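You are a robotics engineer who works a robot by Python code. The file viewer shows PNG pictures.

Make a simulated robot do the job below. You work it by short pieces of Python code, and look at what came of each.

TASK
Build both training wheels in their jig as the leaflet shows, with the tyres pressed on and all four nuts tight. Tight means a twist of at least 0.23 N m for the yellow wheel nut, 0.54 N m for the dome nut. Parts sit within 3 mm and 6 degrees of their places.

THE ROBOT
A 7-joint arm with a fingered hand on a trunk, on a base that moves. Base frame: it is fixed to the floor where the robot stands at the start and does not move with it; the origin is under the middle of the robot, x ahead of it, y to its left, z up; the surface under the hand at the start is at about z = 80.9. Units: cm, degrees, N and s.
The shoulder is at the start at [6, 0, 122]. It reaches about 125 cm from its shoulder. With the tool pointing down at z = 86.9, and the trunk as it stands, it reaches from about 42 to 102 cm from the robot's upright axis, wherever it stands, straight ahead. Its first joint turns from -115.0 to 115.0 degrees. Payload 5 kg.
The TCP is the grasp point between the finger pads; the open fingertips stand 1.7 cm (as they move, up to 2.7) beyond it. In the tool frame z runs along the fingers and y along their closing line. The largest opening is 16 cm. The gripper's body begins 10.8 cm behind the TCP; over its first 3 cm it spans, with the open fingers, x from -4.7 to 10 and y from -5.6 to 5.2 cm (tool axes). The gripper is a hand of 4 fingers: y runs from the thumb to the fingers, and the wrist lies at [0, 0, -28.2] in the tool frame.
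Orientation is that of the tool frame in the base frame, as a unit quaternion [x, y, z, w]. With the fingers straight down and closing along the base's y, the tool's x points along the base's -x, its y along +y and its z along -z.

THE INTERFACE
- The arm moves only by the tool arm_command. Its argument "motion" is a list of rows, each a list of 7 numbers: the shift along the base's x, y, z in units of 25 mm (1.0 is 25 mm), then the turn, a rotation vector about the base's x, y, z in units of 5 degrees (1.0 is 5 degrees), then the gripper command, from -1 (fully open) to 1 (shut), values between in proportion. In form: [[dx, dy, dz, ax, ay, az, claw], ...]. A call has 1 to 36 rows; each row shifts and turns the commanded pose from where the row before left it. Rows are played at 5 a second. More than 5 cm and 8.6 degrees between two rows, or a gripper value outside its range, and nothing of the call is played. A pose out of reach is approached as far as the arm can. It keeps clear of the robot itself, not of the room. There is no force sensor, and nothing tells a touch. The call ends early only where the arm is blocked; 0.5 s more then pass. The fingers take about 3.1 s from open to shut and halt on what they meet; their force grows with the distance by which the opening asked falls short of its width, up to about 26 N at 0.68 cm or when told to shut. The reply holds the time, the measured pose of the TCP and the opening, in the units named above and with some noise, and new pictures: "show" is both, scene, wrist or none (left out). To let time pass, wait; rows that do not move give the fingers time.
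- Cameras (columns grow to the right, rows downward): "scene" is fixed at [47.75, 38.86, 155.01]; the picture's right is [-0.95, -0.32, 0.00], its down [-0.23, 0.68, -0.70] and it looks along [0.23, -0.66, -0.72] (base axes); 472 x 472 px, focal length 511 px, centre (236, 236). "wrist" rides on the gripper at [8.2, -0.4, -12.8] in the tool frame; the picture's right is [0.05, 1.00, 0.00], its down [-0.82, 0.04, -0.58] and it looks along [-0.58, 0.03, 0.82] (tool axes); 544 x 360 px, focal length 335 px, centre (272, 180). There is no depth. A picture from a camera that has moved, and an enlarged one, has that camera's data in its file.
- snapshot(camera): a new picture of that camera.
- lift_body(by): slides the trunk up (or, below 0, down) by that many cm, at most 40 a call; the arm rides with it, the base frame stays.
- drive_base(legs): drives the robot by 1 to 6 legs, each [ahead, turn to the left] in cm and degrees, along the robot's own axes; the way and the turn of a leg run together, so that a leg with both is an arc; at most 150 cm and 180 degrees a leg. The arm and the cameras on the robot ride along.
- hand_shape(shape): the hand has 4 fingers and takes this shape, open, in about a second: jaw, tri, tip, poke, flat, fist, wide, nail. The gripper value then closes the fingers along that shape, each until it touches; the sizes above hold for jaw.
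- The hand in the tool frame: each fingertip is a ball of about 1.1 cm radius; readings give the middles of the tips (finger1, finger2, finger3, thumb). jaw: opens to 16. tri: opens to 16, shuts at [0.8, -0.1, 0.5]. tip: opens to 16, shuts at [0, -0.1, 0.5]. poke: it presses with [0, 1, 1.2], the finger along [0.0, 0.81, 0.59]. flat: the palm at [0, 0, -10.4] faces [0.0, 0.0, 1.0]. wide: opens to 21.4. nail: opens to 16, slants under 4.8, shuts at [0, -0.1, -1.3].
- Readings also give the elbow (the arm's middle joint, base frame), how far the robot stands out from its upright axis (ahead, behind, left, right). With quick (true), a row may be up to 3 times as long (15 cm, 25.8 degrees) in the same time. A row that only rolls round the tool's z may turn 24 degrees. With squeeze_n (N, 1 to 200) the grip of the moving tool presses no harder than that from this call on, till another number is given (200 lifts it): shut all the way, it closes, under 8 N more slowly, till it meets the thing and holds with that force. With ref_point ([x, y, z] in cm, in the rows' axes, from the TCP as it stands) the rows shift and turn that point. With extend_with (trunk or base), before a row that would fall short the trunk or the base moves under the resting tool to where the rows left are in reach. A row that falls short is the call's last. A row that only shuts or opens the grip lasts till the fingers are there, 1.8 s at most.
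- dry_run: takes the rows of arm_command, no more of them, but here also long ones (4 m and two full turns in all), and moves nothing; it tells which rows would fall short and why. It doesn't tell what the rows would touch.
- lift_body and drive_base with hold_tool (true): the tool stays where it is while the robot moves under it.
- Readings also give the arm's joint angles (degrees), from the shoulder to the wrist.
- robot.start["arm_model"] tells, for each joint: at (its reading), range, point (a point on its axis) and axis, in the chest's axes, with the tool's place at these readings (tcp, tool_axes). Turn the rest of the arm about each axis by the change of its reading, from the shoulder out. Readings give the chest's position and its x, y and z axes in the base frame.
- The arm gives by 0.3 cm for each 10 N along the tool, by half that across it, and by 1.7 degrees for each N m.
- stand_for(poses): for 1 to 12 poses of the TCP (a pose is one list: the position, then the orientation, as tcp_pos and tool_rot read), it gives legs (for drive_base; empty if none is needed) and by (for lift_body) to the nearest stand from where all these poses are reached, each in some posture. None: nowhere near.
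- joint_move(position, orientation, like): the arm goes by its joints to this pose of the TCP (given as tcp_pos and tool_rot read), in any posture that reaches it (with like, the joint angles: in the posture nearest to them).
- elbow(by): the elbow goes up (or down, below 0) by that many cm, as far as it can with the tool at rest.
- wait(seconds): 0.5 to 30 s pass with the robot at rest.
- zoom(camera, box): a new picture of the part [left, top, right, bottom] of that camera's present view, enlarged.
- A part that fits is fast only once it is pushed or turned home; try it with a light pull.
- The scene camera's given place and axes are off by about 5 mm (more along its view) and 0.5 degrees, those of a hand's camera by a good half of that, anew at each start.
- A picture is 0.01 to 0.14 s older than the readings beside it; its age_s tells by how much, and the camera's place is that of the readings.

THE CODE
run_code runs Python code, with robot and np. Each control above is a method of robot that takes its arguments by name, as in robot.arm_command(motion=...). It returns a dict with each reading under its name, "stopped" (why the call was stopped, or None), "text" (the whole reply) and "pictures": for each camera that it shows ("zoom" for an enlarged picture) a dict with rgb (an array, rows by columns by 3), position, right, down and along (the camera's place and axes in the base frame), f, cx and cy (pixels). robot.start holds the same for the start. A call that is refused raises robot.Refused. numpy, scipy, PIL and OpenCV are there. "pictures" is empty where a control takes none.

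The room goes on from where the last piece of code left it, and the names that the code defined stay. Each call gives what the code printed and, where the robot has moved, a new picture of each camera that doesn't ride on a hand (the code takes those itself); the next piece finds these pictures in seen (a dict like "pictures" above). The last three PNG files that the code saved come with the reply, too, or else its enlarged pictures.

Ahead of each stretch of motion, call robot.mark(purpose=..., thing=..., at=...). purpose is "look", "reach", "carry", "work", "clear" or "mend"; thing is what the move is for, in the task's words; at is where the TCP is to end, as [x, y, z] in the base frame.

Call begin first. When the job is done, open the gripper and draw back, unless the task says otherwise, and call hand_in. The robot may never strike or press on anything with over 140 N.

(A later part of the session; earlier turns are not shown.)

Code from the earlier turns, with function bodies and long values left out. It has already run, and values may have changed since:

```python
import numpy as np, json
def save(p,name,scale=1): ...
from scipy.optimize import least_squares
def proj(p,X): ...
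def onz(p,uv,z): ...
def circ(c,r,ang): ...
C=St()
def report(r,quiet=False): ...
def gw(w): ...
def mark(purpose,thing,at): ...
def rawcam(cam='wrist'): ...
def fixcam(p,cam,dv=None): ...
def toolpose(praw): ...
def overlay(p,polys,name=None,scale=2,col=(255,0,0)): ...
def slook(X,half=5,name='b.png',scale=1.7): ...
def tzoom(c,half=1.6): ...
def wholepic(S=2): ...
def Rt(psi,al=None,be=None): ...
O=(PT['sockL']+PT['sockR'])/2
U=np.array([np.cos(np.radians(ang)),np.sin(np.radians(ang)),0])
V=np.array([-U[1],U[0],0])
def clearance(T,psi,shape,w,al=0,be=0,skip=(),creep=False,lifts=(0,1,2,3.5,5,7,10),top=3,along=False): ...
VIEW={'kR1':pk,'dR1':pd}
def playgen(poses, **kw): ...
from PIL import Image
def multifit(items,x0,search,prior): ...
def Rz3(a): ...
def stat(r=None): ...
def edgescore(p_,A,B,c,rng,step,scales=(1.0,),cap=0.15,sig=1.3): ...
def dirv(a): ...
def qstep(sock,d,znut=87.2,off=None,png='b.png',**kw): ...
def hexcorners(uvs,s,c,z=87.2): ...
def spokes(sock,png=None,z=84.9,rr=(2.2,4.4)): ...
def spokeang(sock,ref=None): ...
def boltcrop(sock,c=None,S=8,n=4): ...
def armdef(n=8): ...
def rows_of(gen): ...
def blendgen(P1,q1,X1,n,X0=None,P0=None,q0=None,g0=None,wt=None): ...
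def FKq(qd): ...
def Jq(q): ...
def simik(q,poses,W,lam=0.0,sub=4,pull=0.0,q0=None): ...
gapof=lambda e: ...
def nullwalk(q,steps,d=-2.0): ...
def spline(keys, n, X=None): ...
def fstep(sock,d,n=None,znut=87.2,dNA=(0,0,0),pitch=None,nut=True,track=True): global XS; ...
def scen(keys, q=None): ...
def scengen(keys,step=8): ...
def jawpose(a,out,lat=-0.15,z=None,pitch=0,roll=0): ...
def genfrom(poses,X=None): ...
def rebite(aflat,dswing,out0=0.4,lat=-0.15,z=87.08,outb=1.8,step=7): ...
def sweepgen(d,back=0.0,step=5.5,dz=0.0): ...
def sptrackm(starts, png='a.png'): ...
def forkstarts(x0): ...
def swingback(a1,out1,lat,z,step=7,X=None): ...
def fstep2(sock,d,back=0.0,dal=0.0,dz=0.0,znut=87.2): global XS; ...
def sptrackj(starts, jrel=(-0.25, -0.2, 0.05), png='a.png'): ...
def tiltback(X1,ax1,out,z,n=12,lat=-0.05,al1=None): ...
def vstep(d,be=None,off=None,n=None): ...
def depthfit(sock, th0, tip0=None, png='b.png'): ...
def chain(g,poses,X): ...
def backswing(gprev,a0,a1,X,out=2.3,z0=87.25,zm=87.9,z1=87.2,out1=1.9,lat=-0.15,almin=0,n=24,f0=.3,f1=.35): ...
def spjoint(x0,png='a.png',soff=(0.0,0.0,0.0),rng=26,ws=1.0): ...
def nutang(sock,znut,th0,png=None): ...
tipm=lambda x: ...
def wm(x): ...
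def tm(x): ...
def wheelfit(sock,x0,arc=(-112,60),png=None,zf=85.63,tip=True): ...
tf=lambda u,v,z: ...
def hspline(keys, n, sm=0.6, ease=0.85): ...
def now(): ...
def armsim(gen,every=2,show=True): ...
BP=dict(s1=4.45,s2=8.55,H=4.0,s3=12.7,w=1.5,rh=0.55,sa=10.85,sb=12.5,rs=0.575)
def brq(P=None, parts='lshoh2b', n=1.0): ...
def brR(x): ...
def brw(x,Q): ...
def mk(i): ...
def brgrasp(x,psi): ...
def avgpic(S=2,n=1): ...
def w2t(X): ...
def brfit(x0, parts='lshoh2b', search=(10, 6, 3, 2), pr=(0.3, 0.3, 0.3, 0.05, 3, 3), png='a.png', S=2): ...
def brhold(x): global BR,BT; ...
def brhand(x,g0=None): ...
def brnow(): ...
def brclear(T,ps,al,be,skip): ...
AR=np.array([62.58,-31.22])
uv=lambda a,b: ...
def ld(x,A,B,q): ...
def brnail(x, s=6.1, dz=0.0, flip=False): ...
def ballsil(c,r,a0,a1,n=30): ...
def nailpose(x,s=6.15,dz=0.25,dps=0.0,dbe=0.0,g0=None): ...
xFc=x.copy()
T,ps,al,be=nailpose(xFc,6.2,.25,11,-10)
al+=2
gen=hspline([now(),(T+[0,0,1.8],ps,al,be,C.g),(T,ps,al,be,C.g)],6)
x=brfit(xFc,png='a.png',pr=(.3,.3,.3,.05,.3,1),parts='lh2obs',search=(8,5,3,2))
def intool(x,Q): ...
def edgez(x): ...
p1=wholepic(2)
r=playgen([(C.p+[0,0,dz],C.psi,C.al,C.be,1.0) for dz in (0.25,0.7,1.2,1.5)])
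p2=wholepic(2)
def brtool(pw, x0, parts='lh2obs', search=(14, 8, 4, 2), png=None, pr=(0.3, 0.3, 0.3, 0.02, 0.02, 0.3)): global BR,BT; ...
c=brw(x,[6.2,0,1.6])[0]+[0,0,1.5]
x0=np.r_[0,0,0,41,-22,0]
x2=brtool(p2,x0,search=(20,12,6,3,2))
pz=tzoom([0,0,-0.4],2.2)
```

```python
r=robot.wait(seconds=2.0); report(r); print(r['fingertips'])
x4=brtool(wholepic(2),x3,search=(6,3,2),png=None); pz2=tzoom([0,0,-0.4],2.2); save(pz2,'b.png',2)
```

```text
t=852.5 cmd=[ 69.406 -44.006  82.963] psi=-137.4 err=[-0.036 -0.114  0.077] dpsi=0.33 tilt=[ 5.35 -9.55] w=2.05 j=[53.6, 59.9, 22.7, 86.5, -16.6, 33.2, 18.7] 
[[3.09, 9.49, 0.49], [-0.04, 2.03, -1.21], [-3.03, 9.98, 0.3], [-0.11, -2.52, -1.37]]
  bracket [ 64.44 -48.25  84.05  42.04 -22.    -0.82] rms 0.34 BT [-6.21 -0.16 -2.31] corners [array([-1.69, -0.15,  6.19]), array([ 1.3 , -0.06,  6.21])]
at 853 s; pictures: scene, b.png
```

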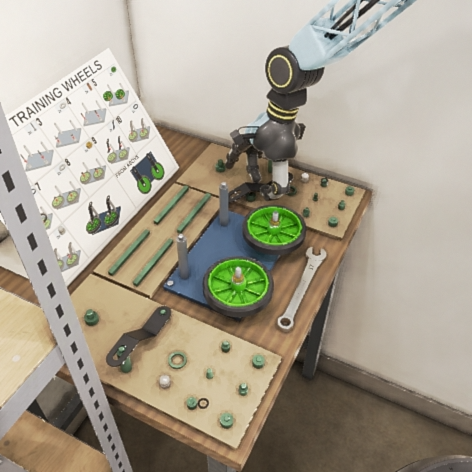

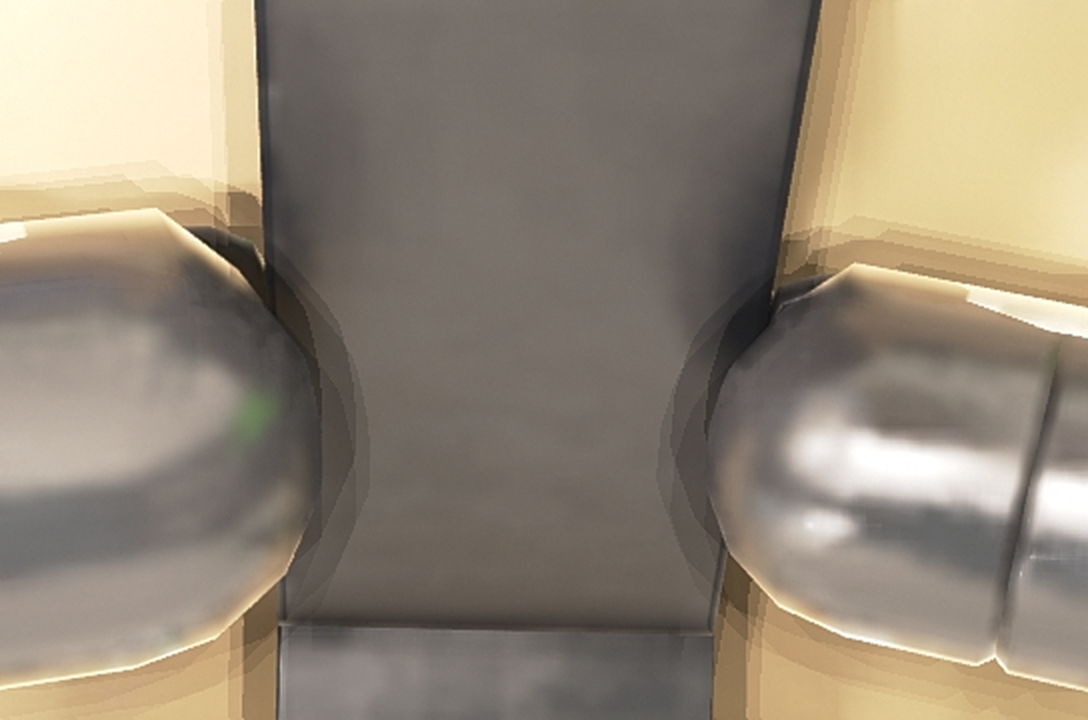

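```python
def brkeys(xs):
    out=[now()]; g0=None
    for x_ in xs: h=brhand(x_,g0); g0=list(h[1:4]); out.append(h)
    return out
def brat(c,a,pitch=0,roll=0):
    x_=np.r_[0,0,0,a,pitch,roll].astype(float); x_[:3]=np.array(c)-brw(x_,[6.2,0,1.6])[0]; return x_
c0=brw(x4,[6.2,0,1.6])[0]; xE=np.array([*AR,90.0,-8.13,0,0]); cE=brw(xE,[6.2,0,1.6])[0]
keys=brkeys([brat(c0+[0,0,3],38,-18),brat(c0+[-0.3,1.0,8.0],18,-5),brat([68.9,-38.5,92.6],0,0),brat(cE+[0,-0.8,0.8],-8.13),xE])
gen=hspline(keys,28,sm=0.9); gen=[(a,b,c,d,1.0) for a,b,c,d,_ in gen]; res=armsim(gen)
for (T,ps,al,be,g),(q,e) in list(zip(gen,res))[1::2]: print(T.round(1),round(ps),round(be),q.round(0),gapof(e),clearance(T,ps,'nail',2,al,be,skip=('yL','yR','brR'),lifts=(0,),top=1,creep=True),brclear(T,ps,al,be,('yL','yR','brR')))
```

```text
max step 1.0 cm 4.1 deg | min gap 15.5 min elbow z 144 end j [ 52.  44.  25. 118.  15. -10.  45.] min|j6| 1
[ 69.4 -44.   83.4] -138 11 [ 54.  60.  23.  87. -16.  33.  19.] 18.4 [(1.05, 'supR', 'creep')] [(1.78, 'plate'), (1.93, 'supR')]
[ 69.4 -44.   84.4] -140 13 [ 55.  59.  24.  87. -15.  33.  19.] 18.0 [(0.99, 'supR', 'creep')] [(2.74, 'supR'), (2.79, 'plate')]
[ 69.4 -44.   85.6] -142 15 [ 57.  58.  25.  88. -13.  33.  20.] 17.5 [(1.03, 'supR', 'creep')] [(3.84, 'supR'), (4.07, 'ringR')]
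[ 69.4 -43.8  87.1] -146 18 [ 59.  57.  27.  90. -11.  31.  21.] 16.8 [(0.81, 'supR', 'creep')] [(4.82, 'posts'), (5.0, 'supR')]
[ 69.3 -43.5  88.6] -152 22 [62. 55. 29. 93. -8. 27. 23.] 16.1 [(0.48, 'supR', 'creep')] [(5.17, 'posts'), (6.15, 'supR')]
[ 69.2 -43.2  90.2] -159 26 [65. 54. 31. 98. -4. 21. 26.] 15.5 [(1.23, 'supR', 'creep')] [(5.54, 'posts'), (6.21, 'wheelR')]
[ 69.1 -41.9  91.4] -167 29 [ 65.  52.  32. 103.  -1.  14.  30.] 16.1 [(2.22, 'supR', 'creep')] [(5.27, 'posts'), (5.6, 'wheelR')]
[ 69.2 -40.   92. ] -175 31 [ 64.  49.  31. 108.   3.   6.  35.] 17.8 [(3.64, 'supR', 'creep')] [(4.55, 'posts'), (4.79, 'wheelR')]
[ 69.1 -38.1  92.4] -181 33 [ 61.  47.  29. 112.   7.  -1.  39.] 19.8 [(3.92, 'posts', 'thumb')] [(3.67, 'posts'), (4.47, 'wheelR')]
[ 69.1 -36.3  92.3] -184 33 [ 58.  45.  28. 114.  10.  -4.  41.] 21.6 [(3.44, 'posts', 'thumb')] [(2.53, 'wheelR'), (2.73, 'posts')]
[ 69.  -34.7  92.3] -186 33 [ 55.  44.  26. 116.  12.  -7.  43.] 23.2 [(3.31, 'posts', 'thumb')] [(1.46, 'wheelR'), (2.42, 'posts')]
[ 69.  -33.5  92.1] -188 33 [ 53.  44.  25. 117.  14.  -9.  44.] 24.4 [(3.5, 'posts', 'thumb')] [(1.25, 'wheelR'), (2.22, 'posts')]
[ 69.  -32.7  91.7] -188 33 [ 52.  44.  25. 118.  15. -10.  45.] 24.8 [(3.72, 'posts', 'thumb')] [(0.86, 'wheelR'), (1.86, 'posts')]
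[ 68.9 -32.3  91.4] -188 33 [ 52.  44.  25. 118.  15. -10.  45.] 24.9 [(3.85, 'posts', 'thumb')] [(0.6, 'wheelR'), (1.66, 'posts')]
at 853 s; pictures: none, as the robot has not moved
```

```python
keys=brkeys([brat(c0+[0,0.2,3],40,-19),brat(c0+[-0.3,2.0,8.0],22,-6),brat([68.9,-38.2,92.6],0,0),brat(cE+[0,-0.8,0.8],-8.13),xE])
gen=hspline(keys,28,sm=0.9); gen=[(a,b,c,d,1.0) for a,b,c,d,_ in gen]; res=armsim(gen)
mark('carry','black bracket',gen[-1][0]-[0,0,2.6]); r=playgen(gen); stat(); print(r['fingertips'])
x=brtool(wholepic(2),xE,search=(16,10,6,3,2),png='a.png')
```

```text
max step 0.9 cm 4.2 deg | min gap 15.6 min elbow z 144 end j [ 52.  44.  25. 118.  15. -10.  44.] min|j6| 0
t=858.6 cmd=[ 68.95  -32.33   91.431] psi=-188.3 err=[-0.02  -0.19  -0.011] dpsi=-0.05 tilt=[ -6.4  -30.29] w=2.05 j=[51.8, 44.0, 24.6, 118.5, 16.4, -10.5, 43.2] 
  elbow [31.1, -28.3, 155.18] wall gap 25.1 chest [-0.05, -0.03, 121.94] out [71.8, 31.0, 35.0, 43.8]
[[3.09, 9.49, 0.49], [-0.04, 2.03, -1.21], [-3.03, 9.98, 0.3], [-0.11, -2.52, -1.37]]
  bracket [ 62.61 -31.22  90.06  -8.22  -0.23  -0.25] rms 0.24 BT [-6.15 -0.17 -2.34] corners [array([-1.7 , -0.14,  6.16]), array([ 1.3 , -0.06,  6.17])]
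at 859 s; pictures: scene, a.png
```

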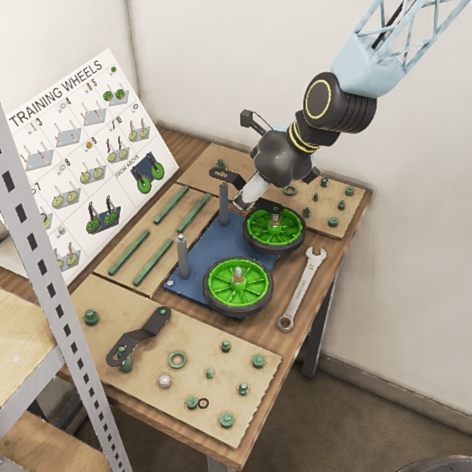

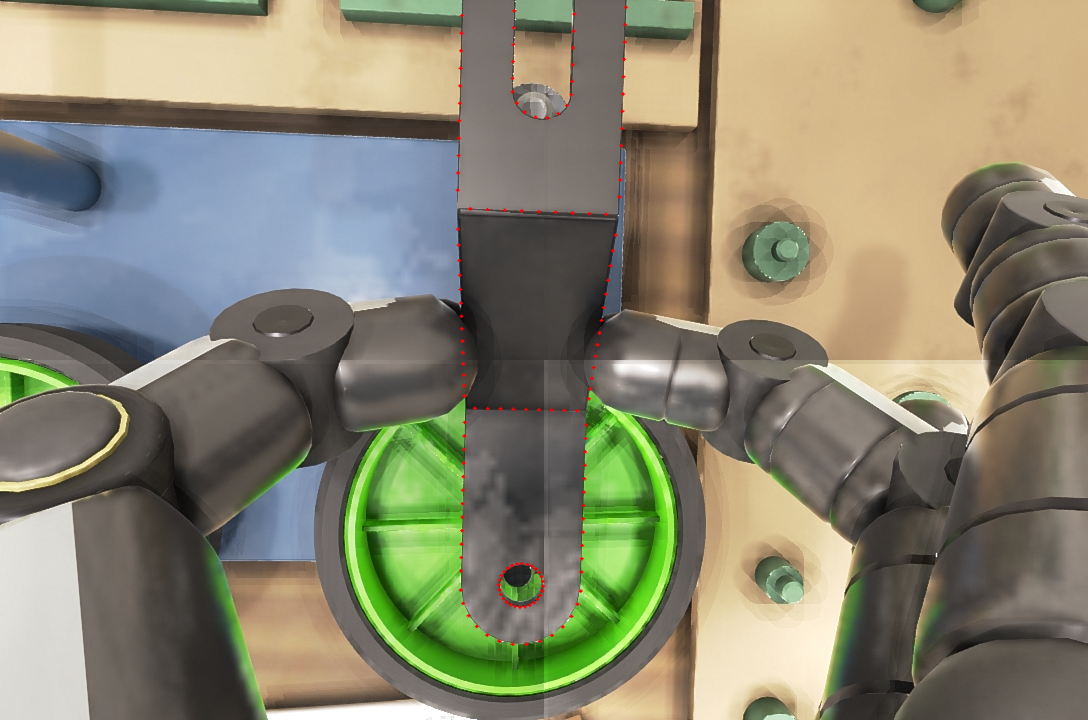

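```python
def c2t(X): return (np.atleast_2d(X)-C.p)@Rt(C.psi)
def discfit(pz,c,z,r,arc,rng=14):
    an=np.radians(np.linspace(*arc,20)); m=lambda v:(c2t(circ([v[0],v[1],z],r,an)),c2t(circ([v[0],v[1],z],r,an+.01)))
    A,B=m(c); c0=proj(pz,c2t(np.r_[c,z]))[0]; _,d,_=edgescore(pz,A,B,c0,rng,1,sig=1.0,cap=1.0)
    v0=least_squares(lambda v:proj(pz,c2t(np.r_[v,z]))[0]-c0-d,c).x; v,rms=multifit([(pz,m)],v0,(3,2),lambda v:(v-v0)*.3); return v,m(v)[0]
def brsee(x,cb,cp,png='b.png',zb=88.92,zp=91.92,arcb=(100,280),arcp=(-100,100)):
    pa=tzoom(c2t(x[:3])[0],1.6); pb=tzoom(c2t(brw(x,[11.2,0,BP['H']]))[0],1.6)
    vb,Qb=discfit(pa,np.array(cb,float),zb,.38,arcb); vp,Qp=discfit(pb,np.array(cp,float),zp,.33,arcp)
    hq=brq(parts='o')[0]; vh,Qh=discfit(pa,x[:2].copy(),x[2],.55,(0,345),6)
    Rb=Rz3(x[3])[:2,:2]; print('  hole',vh.round(2),'bolt',vb.round(2),'bolt-hole (s,t)',(Rb.T@(vb-vh)).round(2),'pin (s,t)',(Rb.T@(vp-brw(x,[0,0,BP['H']])[0][:2])).round(2))
    Image.fromarray(np.hstack([overlay(pa,[Qb,Qh],None,2)[:,200:900],overlay(pb,[Qp,c2t(brw(x,brq(parts='2')[0]))],None,2)[:,200:900]])).save(png); return vh,vb,vp
vh,vb,vp=brsee(x,AR,[73.7,-32.7])
```

```text
hole [ 62.61 -31.22] bolt [ 62.52 -31.13] bolt-hole (s,t) [-0.1   0.07] pin (s,t) [11.26  0.2 ]
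at 859 s; pictures: b.png
```

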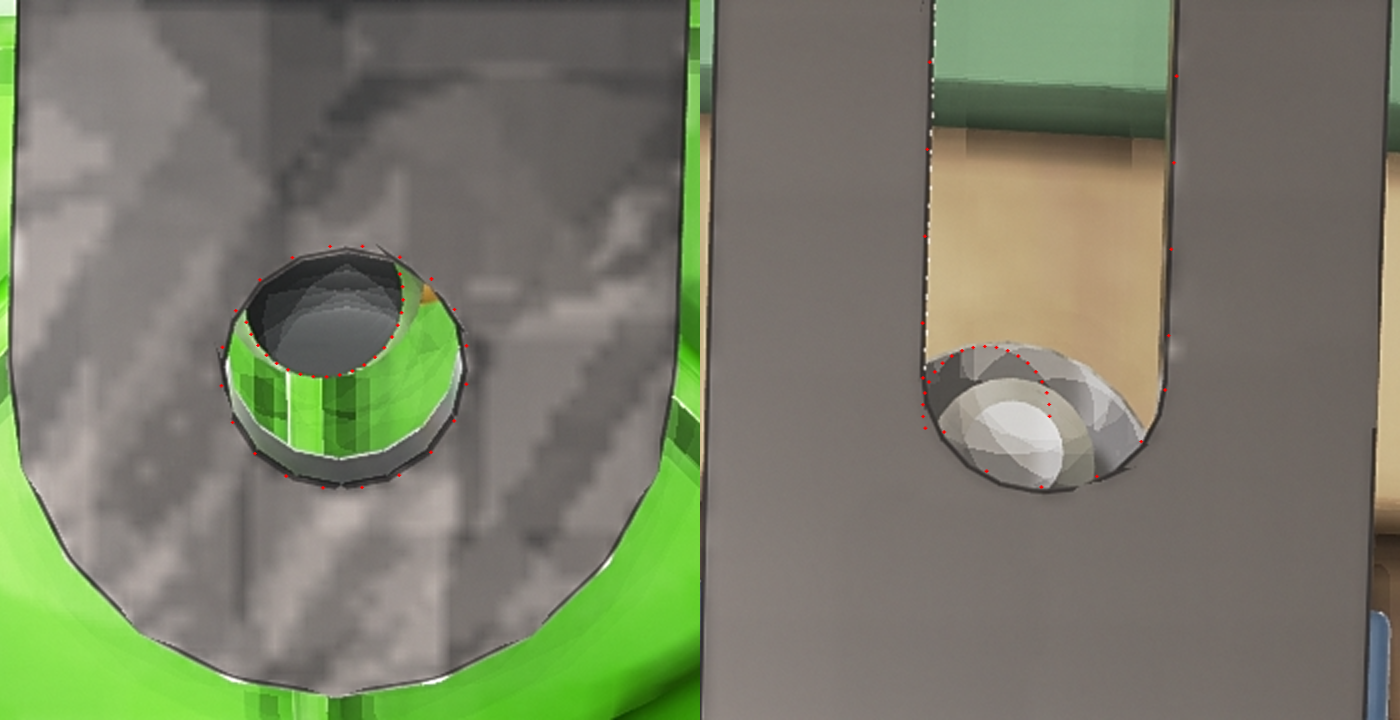

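```python
dxy=-0.09*dirv(-8.13)+0.07*dirv(81.87); p0=C.p.copy()
r=playgen([(p0+dxy*k+[0,0,-dz],C.psi,C.al,C.be,1.0) for k,dz in ((0.7,0.2),(1,0.5),(1,0.8),(1,1.05),(1,1.3))]); print(r['fingertips'])
x=brtool(wholepic(2),x+np.r_[dxy[:2],-1.3,0,0,0],search=(10,6,3,2),png=None)
pa=tzoom(c2t(x[:3])[0],1.6); pb=tzoom(c2t(brw(x,[11.2,0,BP['H']]))[0],1.6); Image.fromarray(np.hstack([pa['rgb'],pb['rgb']])).save('b.png'); slook([66.5,-31.8,89],8,'a.png',1.8)
```

```text
t=859.9 cmd=[ 68.871 -32.248  90.131] psi=-188.3 err=[ 0.139 -0.162  0.049] dpsi=-0.05 tilt=[ -6.4  -30.29] w=2.0 j=[51.9, 45.5, 24.7, 118.3, 16.0, -11.7, 43.0] 
[[3.09, 9.49, 0.49], [-0.04, 2.03, -1.21], [-3.03, 9.98, 0.3], [-0.01, -2.62, -1.31]]
  bracket [ 62.43 -31.03  89.07  -9.2   -4.23  -2.3 ] rms 0.25 BT [-6.08 -0.24 -2.66] corners [array([-1.73,  0.  ,  6.24]), array([ 1.27, -0.03,  6.23])]
at 860 s; pictures: scene, b.png, a.png
```

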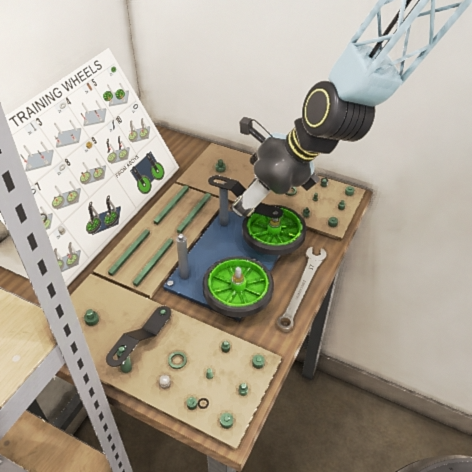

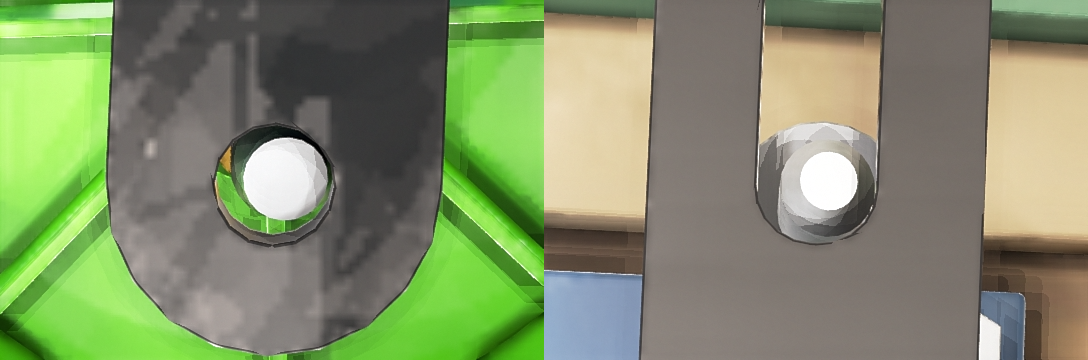

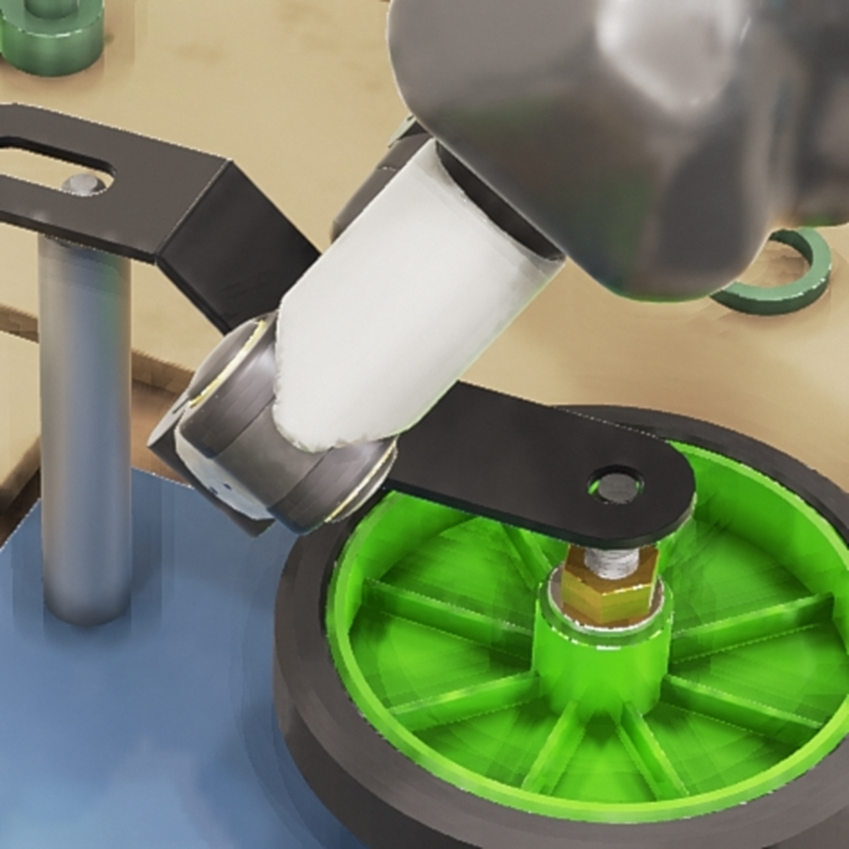

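```python
p0=C.p.copy(); d=-0.14*dirv(81.87); b0=C.be
r=playgen([(p0+d*k+[0,0,dz],C.psi,C.al,b0+db,1.0) for k,dz,db in ((0.7,0.03,0),(1,0.03,1.0),(1,-0.05,2.5),(1,-0.15,3.5))]); print(r['fingertips'])
x=brtool(wholepic(2),x+np.r_[d[:2],-0.45,0,3,0],search=(12,8,4,2),png=None)
pa=tzoom(c2t(x[:3])[0],1.6); pb=tzoom(c2t(brw(x,[11.2,0,BP['H']]))[0],1.6); Image.fromarray(np.hstack([pa['rgb'],pb['rgb']])).save('b.png'); slook([66.5,-31.8,89],8,'a.png',1.8)
```

```text
t=860.9 cmd=[ 68.851 -32.387  89.981] psi=-188.3 err=[-0.131 -0.283  0.099] dpsi=-0.12 tilt=[ -6.58 -32.86] w=2.01 j=[55.3, 47.1, 27.6, 119.7, 10.2, -15.9, 46.4] 
[[3.09, 9.49, 0.49], [0.01, 1.9, -1.2], [-3.03, 9.98, 0.3], [-0.01, -2.62, -1.31]]
  bracket [ 62.5  -31.17  88.47  -9.34  -0.36  -2.46] rms 0.29 BT [-6.09 -0.27 -2.62] corners [array([-1.74,  0.02,  6.24]), array([ 1.26, -0.03,  6.23])]
at 861 s; pictures: scene, b.png, a.png
```

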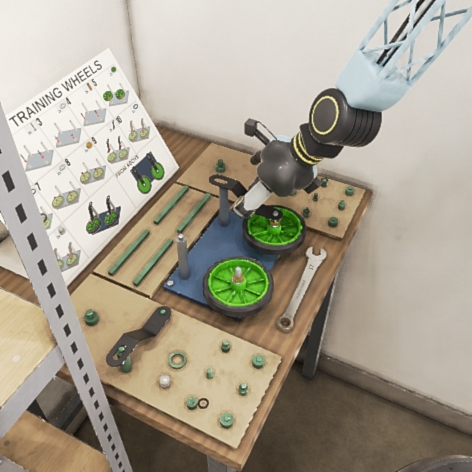

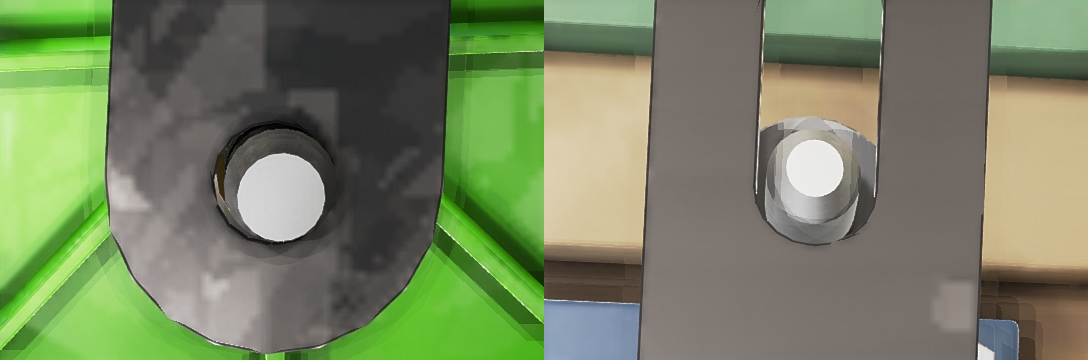

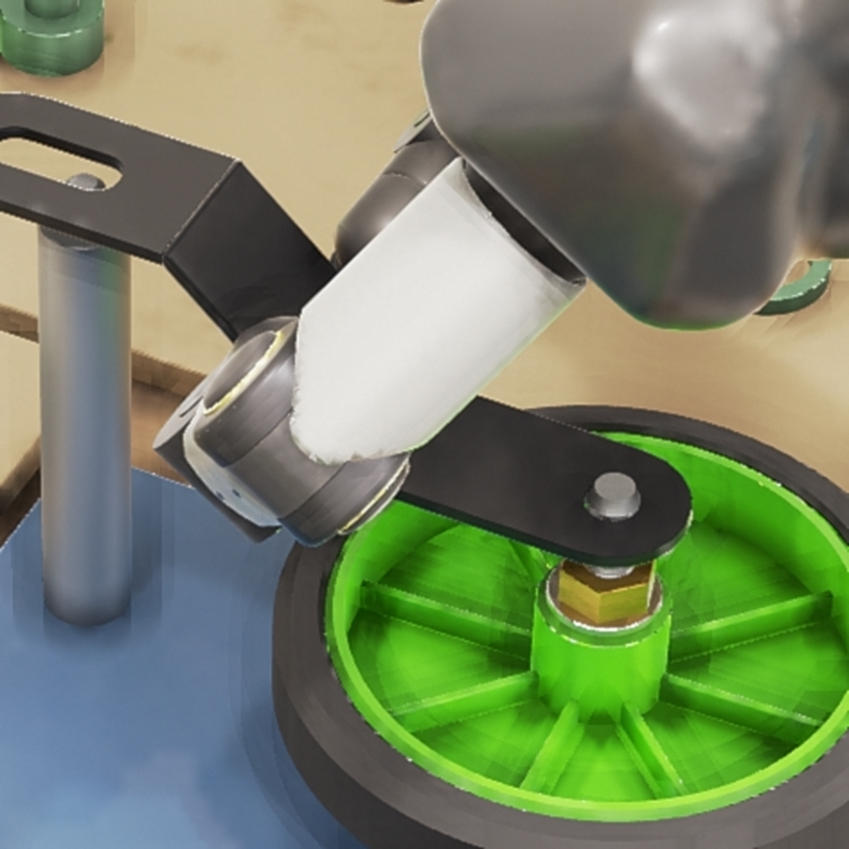

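```python
h=brhand([x[0]+0.03,x[1]-0.03,87.42,x[3]+0.15,0,-0.5]); gen=hspline([now(),h],5); gen=[(a,b,c,d,1.0) for a,b,c,d,_ in gen]; r=playgen(gen); print(r['fingertips'])
x=brtool(wholepic(2),brnow(),search=(8,4,2),png=None)
pa=tzoom(c2t(x[:3])[0],1.6); pb=tzoom(c2t(brw(x,[11.2,0,BP['H']]))[0],1.6); Image.fromarray(np.hstack([pa['rgb'],pb['rgb']])).save('b.png'); slook([67.5,-31.8,88.5],8,'a.png',1.8)
```

```text
t=862.2 cmd=[ 68.866 -32.451  88.962] psi=-188.8 err=[-0.006 -0.029  0.198] dpsi=-0.12 tilt=[ -5.27 -33.85] w=2.0 j=[58.1, 49.4, 30.0, 119.3, 8.1, -16.5, 46.7] 
[[3.09, 9.49, 0.49], [0.01, 1.9, -1.2], [-3.03, 9.98, 0.3], [-0.01, -2.62, -1.31]]
  bracket [ 62.57 -31.21  87.52  -9.13  -0.43  -0.97] rms 0.24 BT [-6.   -0.27 -2.68] corners [array([-1.75,  0.02,  6.19]), array([ 1.25, -0.04,  6.18])]
at 862 s; pictures: scene, b.png, a.png
```

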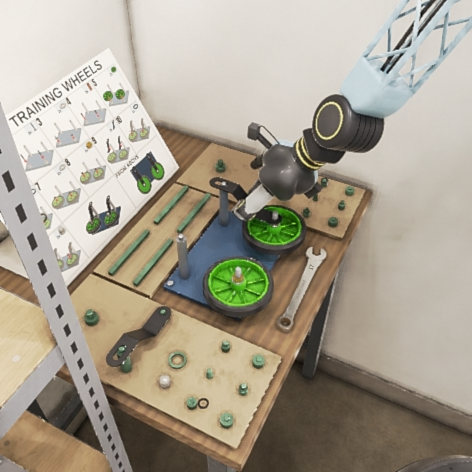

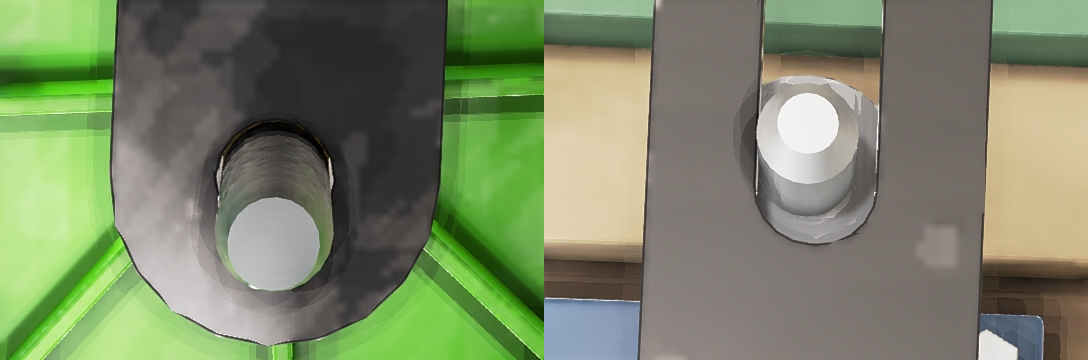

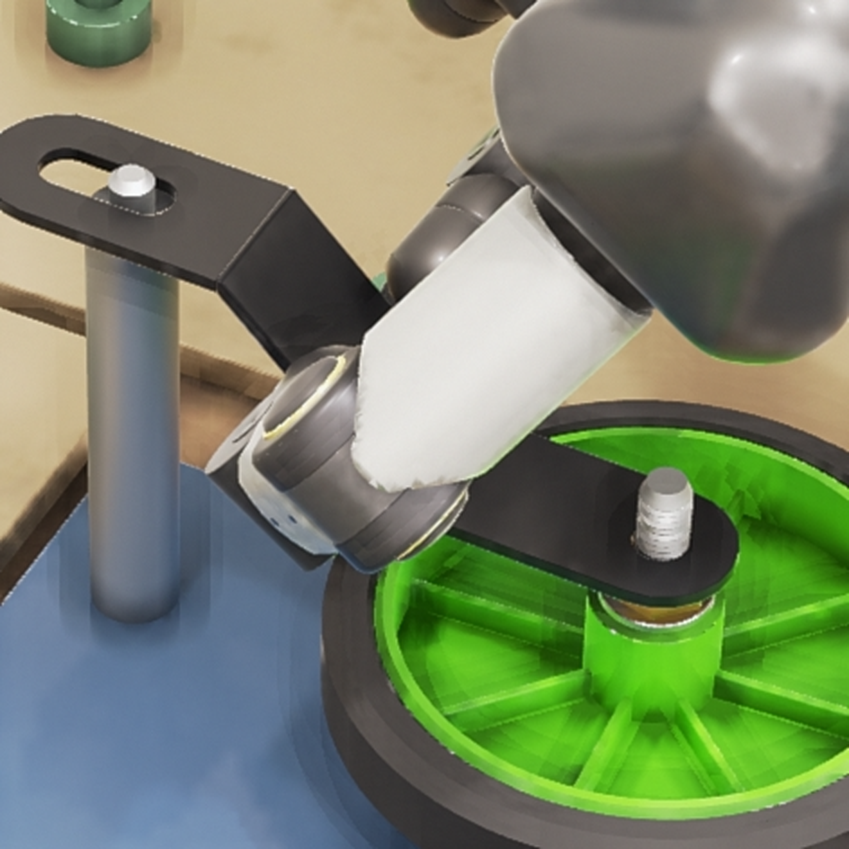

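```python
sc0=fixcam(rawcam('scene'),'scene',None)
for uv_ in ((75,270),(180,172),(130,219)):
    P=np.ravel(onz(sc0,np.array(uv_,float),80.1)); print(P.round(1),((P-O)@U).round(1),((P-O)@V).round(1))
xL=np.array([75.965-.12,-7.084+.08,82.3,81.7,0,0]); TL,ps,al,be=nailpose(xL,6.2,.25,0,-14); print(TL,ps,al,be)
print(clearance(TL,ps,'nail',4.0,al,be,skip=('yL','yR','brL','brR'),lifts=(0,1,2,4,8),top=5))
g=gw(4.2); p0=C.p.copy(); zt=Rt(C.psi)[:,2]
keys=[(p0,C.psi,C.al,C.be,g),(p0-zt*2.5,C.psi,C.al,C.be,g),(p0+[-2,3,8],-182,0,33,g),(np.array([70.5,-13,97.]),-140,0,30,g),(TL+[-0.5,-1.5,8.5],ps-4,al,be,g),(TL+[0,-.3,4.2],ps,al,be,g)]
gen=hspline(keys,27,sm=1.3); gen=[(a,b,c,d,g) for a,b,c,d,_ in gen]; res=armsim(gen)
for (T,ps_,al_,be_,g_),(q,e) in list(zip(gen,res))[1::2]: print(T.round(1),round(ps_),round(be_),q.round(0),gapof(e),clearance(T,ps_,'nail',4.2,al_,be_,skip=('yL','yR','brR'),lifts=(0,),top=2))
```

```text
[ 97.1 -12.3  80.1] 31.4 15.7
[ 89.8 -47.   80.1] 29.1 -19.7
[ 93.6 -28.7  80.1] 30.2 -1.0
[76.894 -0.506 83.634] -98.3 0.0 29.868378680817315
[(1.4, 'mat', 'idle'), (2.63, 'ringL', 'thumb'), (3.98, 'dL', 'thumb'), (4.07, 'supL', 'thumb'), (4.83, 'posts', 'palm')]
  max step 2.3 cm 6.2 deg | min gap 20.0 min elbow z 141 end j [ 44.  65.  47.  95. -20.  37.   8.] min|j6| 1
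[ 68.3 -32.3  89.8] -189 37 [ 59.  48.  31. 120.   8. -16.  47.] 20.1 [(3.89, 'wheelR', 'mid'), (4.9, 'posts', 'thumb')]
[ 67.5 -31.9  91.6] -188 36 [ 60.  46.  31. 122.   8. -14.  47.] 20.8 [(4.38, 'wheelR', 'mid'), (5.74, 'posts', 'mid')]
[ 67.1 -30.7  94.3] -185 35 [ 60.  42.  32. 122.   8.  -9.  47.] 22.7 [(5.93, 'wheelR', 'mid'), (6.39, 'posts', 'mid')]
[ 67.1 -28.6  96.7] -180 33 [ 59.  39.  33. 122.   7.  -4.  45.] 24.3 [(7.53, 'posts', 'mid'), (8.04, 'wheelR', 'mid')]
[ 67.9 -24.7  97. ] -170 32 [ 60.  40.  36. 121.   3.   1.  42.] 23.8 [(7.27, 'posts', 'idle'), (8.87, 'wheelR', 'idle')]
[ 68.9 -20.3  97. ] -159 31 [ 60.  42.  39. 120.  -1.   6.  37.] 23.4 [(4.14, 'posts', 'idle'), (8.04, 'wheelL', 'thumb')]
[ 69.9 -15.8  97. ] -147 31 [ 58.  44.  42. 118.  -5.  11.  33.] 23.3 [(4.96, 'posts', 'idle'), (8.15, 'wheelL', 'thumb')]
[ 71.3 -11.6  96.4] -135 30 [ 56.  47.  44. 114.  -9.  17.  28.] 23.1 [(4.92, 'posts', 'mid'), (9.0, 'wheelL', 'thumb')]
[73.2 -8.1 94.8] -123 30 [ 53.  52.  46. 109. -13.  24.  22.] 22.8 [(3.87, 'posts', 'idle'), (9.61, 'wheelL', 'thumb')]
[74.9 -4.8 93.4] -112 30 [ 50.  56.  47. 104. -16.  30.  16.] 23.3 [(5.88, 'posts', 'idle'), (9.6, 'brL', 'thumb')]
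[76.2 -2.3 91.9] -103 30 [ 47.  60.  48.  99. -18.  35.  12.] 24.2 [(6.98, 'brL', 'thumb'), (7.82, 'posts', 'idle')]
[76.7 -1.4 89.7] -100 30 [ 45.  63.  48.  97. -20.  37.  10.] 24.7 [(4.7, 'brL', 'mid'), (6.18, 'supL', 'mid')]
[76.9 -0.9 88.2] -99 30 [ 44.  64.  47.  96. -20.  37.   9.] 24.9 [(3.31, 'brL', 'mid'), (5.06, 'supL', 'mid')]
at 862 s; pictures: none, as the robot has not moved
```

```python
mark('clear','black bracket',p0-zt*2.5); r=playgen([(p0,C.psi,C.al,C.be,g)]+gen[:4]); 
mark('reach','black bracket',TL); r=playgen(gen[4:]); stat(); print(r['fingertips'])
x=brfit(xL,png='a.png',pr=(.3,.3,.3,.05,.3,1),search=(16,10,6,3,2)); slook([67.5,-31.8,88.5],8,'b.png',1.8)
```

```text
t=864.9 cmd=[ 67.46  -31.862  91.613] psi=-187.9 err=[-0.04  -0.048  0.237] dpsi=-0.21 tilt=[ -4.54 -33.42] w=4.05 j=[59.6, 45.7, 31.0, 121.7, 8.1, -14.2, 46.9] 
t=869.8 cmd=[76.894 -0.806 87.834] psi=-98.3 err=[ 0.006 -0.084  0.036] dpsi=-0.09 tilt=[27.84 -4.08] w=4.06 j=[43.3, 63.9, 46.0, 95.4, -19.0, 36.5, 7.5] 
  elbow [41.74, -29.43, 141.41] wall gap 25.5 chest [0.03, 0.08, 122.06] out [91.1, 31.0, 35.0, 38.7]
[[2.97, 12.39, -1.55], [0.01, 3.23, -1.2], [-3.01, 12.57, -1.55], [0.03, -3.31, -1.26]]
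  bracket [75.753 -7.106 82.302 81.82  -1.336 -0.192] rms 0.33 cam-cmd [0.07 0.06 0.19]
at 870 s; pictures: scene, a.png, b.png
```

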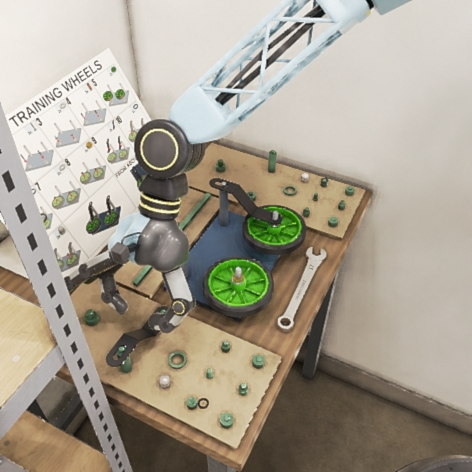

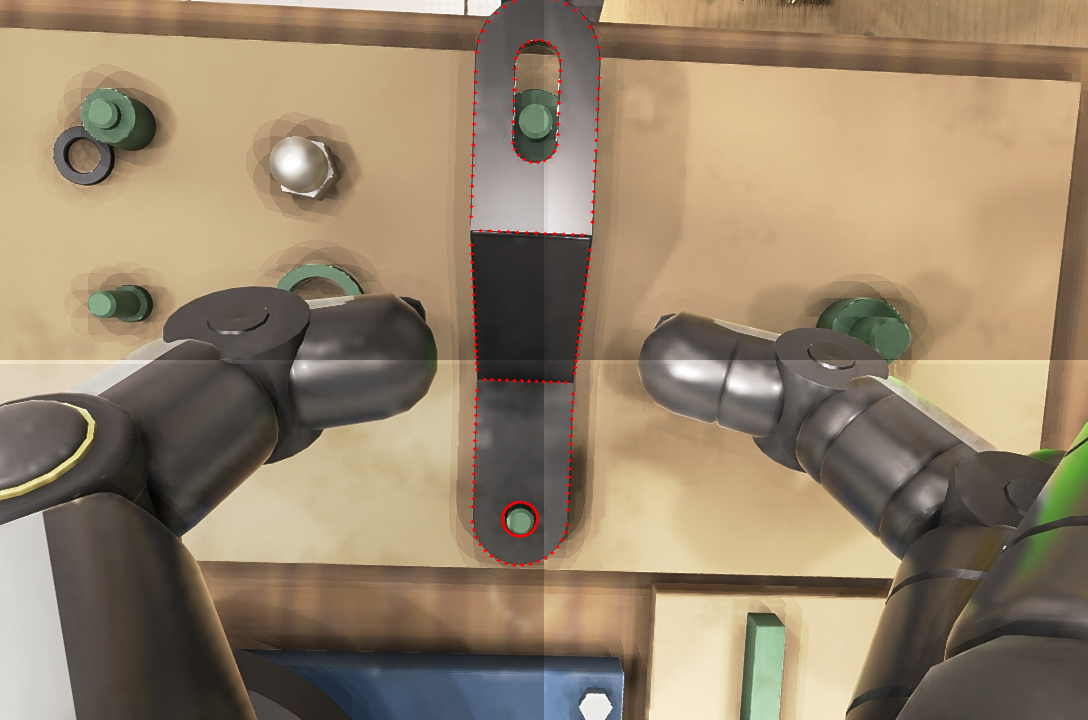

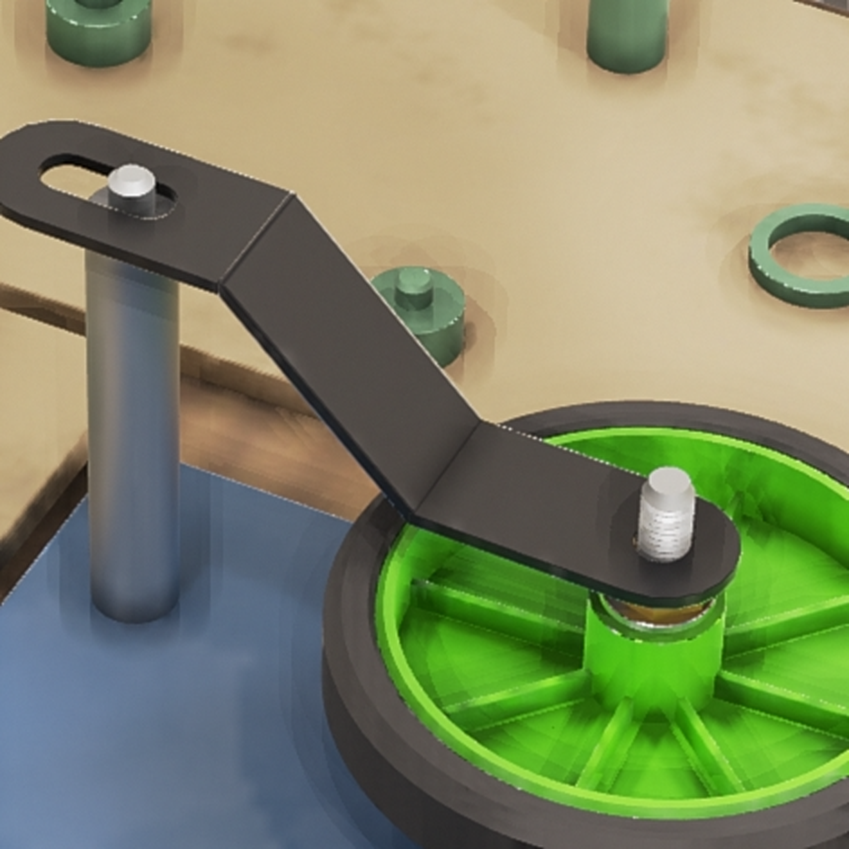

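```python
VIEW['left2']=(wholepic(3),C.p.copy(),toolpose(rawcam()))
xLc=x.copy(); xLc[4]=-0.9; T,ps,al,be=nailpose(xLc,6.2,.25,0,-13); T=T+Rt(ps,al,be)@[0,.05,0]; al=0.0; print(T,ps,al,be)
gen=hspline([now(),(T+[0,-.05,1.8],ps,al,be,C.g),(T,ps,al,be,C.g)],6); gen=[(a,b,c,d,C.g) for a,b,c,d,_ in gen]; r=playgen(gen); print(r['fingertips'])
x=brtool(wholepic(2),xLc,search=(8,5,3,2),png='a.png')
```

```text
[76.837 -0.593 83.533] -98.12605828791823 0.0 29.96825773943162
t=871.4 cmd=[76.837 -0.593 83.533] psi=-98.1 err=[ 0.073 -0.167  0.087] dpsi=-0.26 tilt=[27.83 -4.24] w=4.06 j=[42.0, 67.1, 44.0, 94.4, -19.8, 34.0, 6.4] 
[[2.97, 12.39, -1.55], [0.01, 3.23, -1.2], [-3.01, 12.57, -1.55], [0.03, -3.31, -1.26]]
  bracket [75.8  -7.03 82.26 81.96  0.35  0.02] rms 0.29 BT [-6.28 -0.12 -2.15] corners [array([-1.63, -0.29,  6.17]), array([ 1.37, -0.29,  6.17])]
at 871 s; pictures: scene, a.png
```

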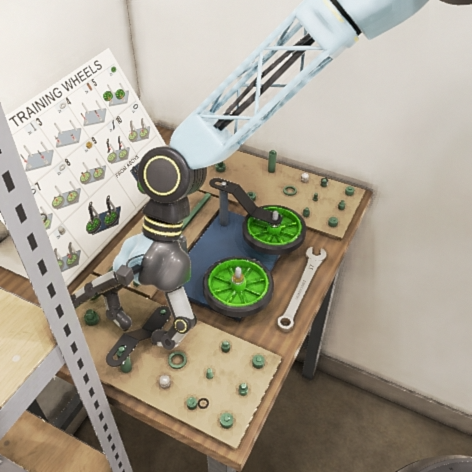

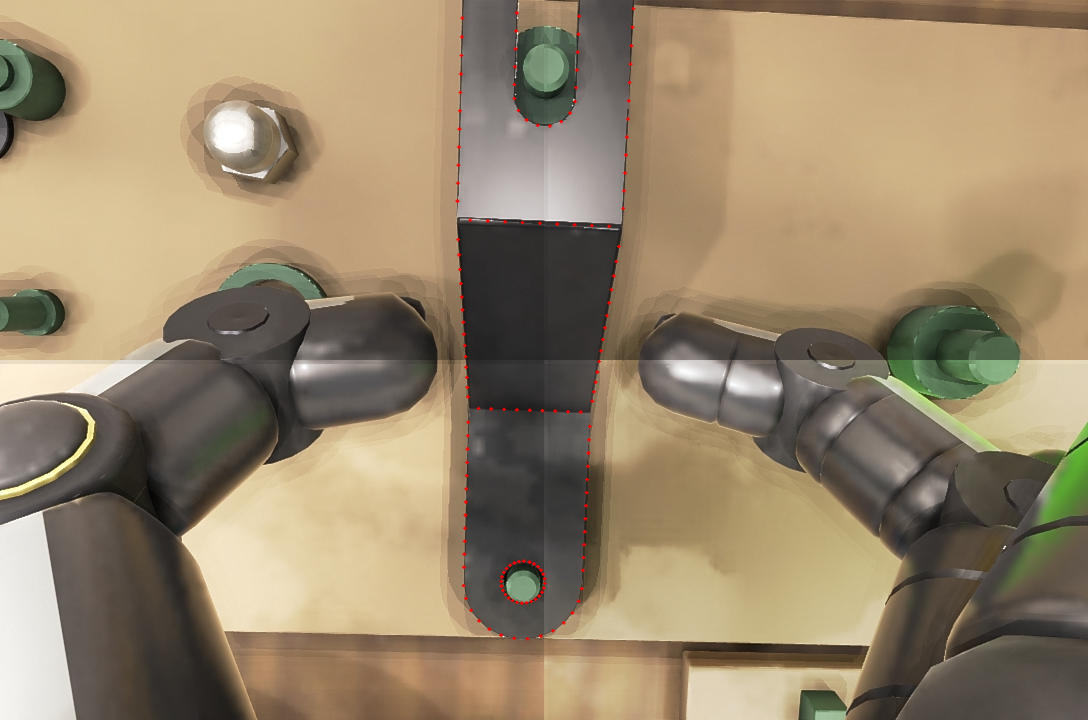

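```python
r=playgen([(C.p.copy(),C.psi,C.al,C.be,1.0)]+[(C.p+[0,0,dz],C.psi,C.al,C.be,1.0) for dz in (0.0,0.15,0.45,0.85,1.2)],squeeze_n=6); print(r['fingertips'])
x=brtool(wholepic(2),x+[0,0,1.0,0,0,0],search=(12,8,5,3,2),png='a.png'); pz=tzoom([0,0,-0.4],2.2); save(pz,'b.png',1.5)
```

```text
t=874.0 cmd=[76.837 -0.593 84.733] psi=-98.1 err=[-0.117  0.013  0.027] dpsi=-0.26 tilt=[27.83 -4.24] w=2.07 j=[42.9, 66.7, 45.6, 95.0, -21.5, 34.8, 8.2] 
[[3.05, 10.94, -0.27], [0.09, 2.04, -1.13], [-3.05, 10.85, -0.3], [0.06, -2.62, -1.34]]
  bracket [75.78 -6.99 82.61 82.43  1.81  0.26] rms 0.32 BT [-6.67 -0.14 -1.4 ] corners [array([-1.69,  0.18,  6.44]), array([1.31, 0.22, 6.42])]
at 874 s; pictures: scene, a.png, b.png
```

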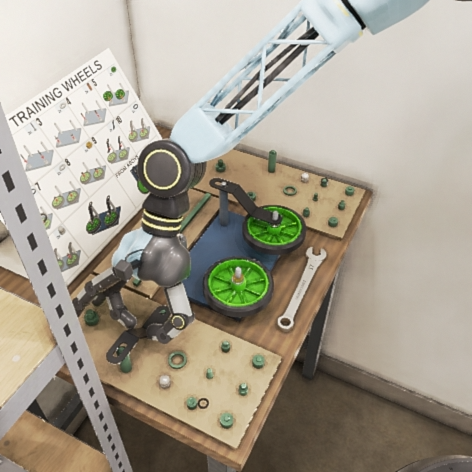

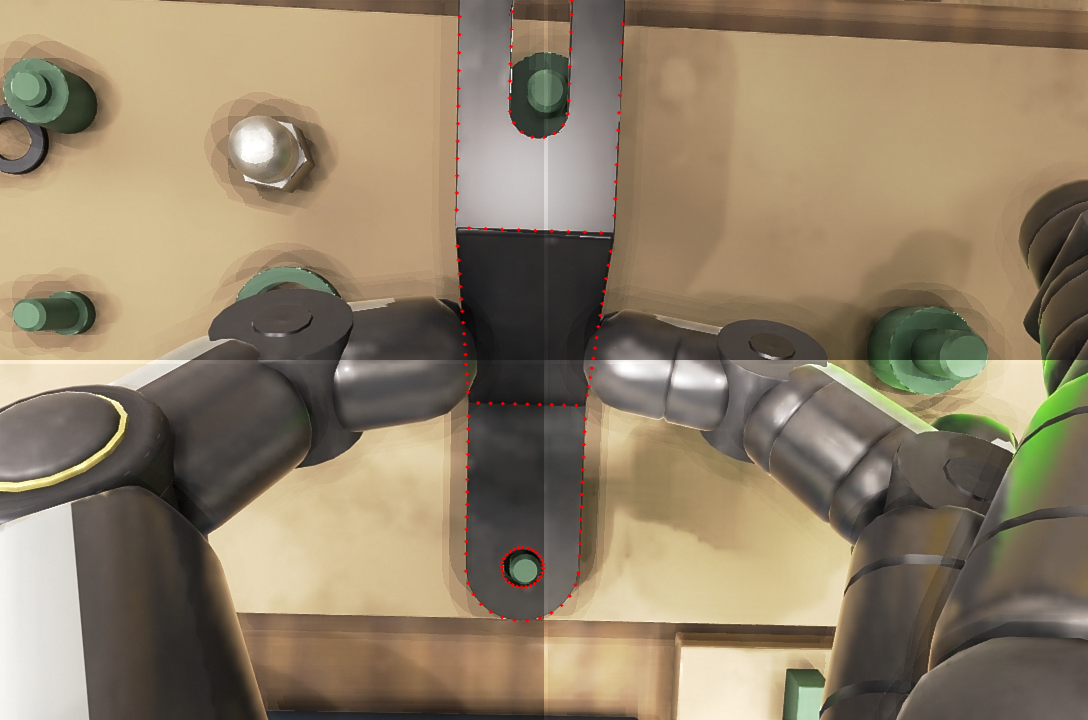

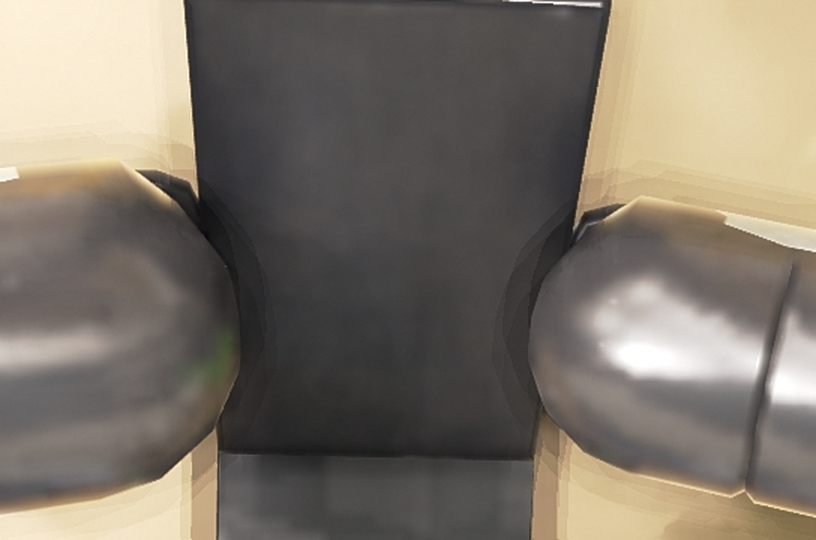

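```python
mark('mend','black bracket',T); p0=C.p.copy(); Tu=T+[0.17,-0.15,0.03]; a=(C.psi,C.al,C.be)
gen=[(p0+[-.03,.03,-0.3],*a,1.0),(p0+[-.06,.06,-0.6],*a,1.0),(p0+[-.06,.06,-0.6],*a,gw(3.7)),(T+[0.05,-.05,0.1],*a,gw(3.7)),(T+[.1,-.1,-0.45],*a,gw(3.7)),(Tu+[0,0,-0.3],*a,gw(3.7)),(Tu,*a,gw(3.7))]
r=playgen(gen); print(r['fingertips'])
x=brtool(wholepic(2),xLc,search=(12,8,5,3,2),png='a.png')
```

```text
t=876.7 cmd=[77.007 -0.743 83.563] psi=-98.1 err=[ 0.003 -0.167  0.137] dpsi=-0.26 tilt=[27.83 -4.24] w=3.57 j=[42.6, 67.7, 45.0, 94.1, -21.6, 34.6, 7.7] 
[[3.02, 12.32, -1.53], [-0.02, 2.88, -1.14], [-3.02, 12.53, -1.43], [0.01, -3.05, -1.4]]
  bracket [75.7  -6.99 82.3  82.23 -0.1  -0.19] rms 0.3 BT [-6.15 -0.41 -2.09] corners [array([-1.95, -0.15,  6.09]), array([ 1.05, -0.15,  6.07])]
at 877 s; pictures: scene, a.png
```

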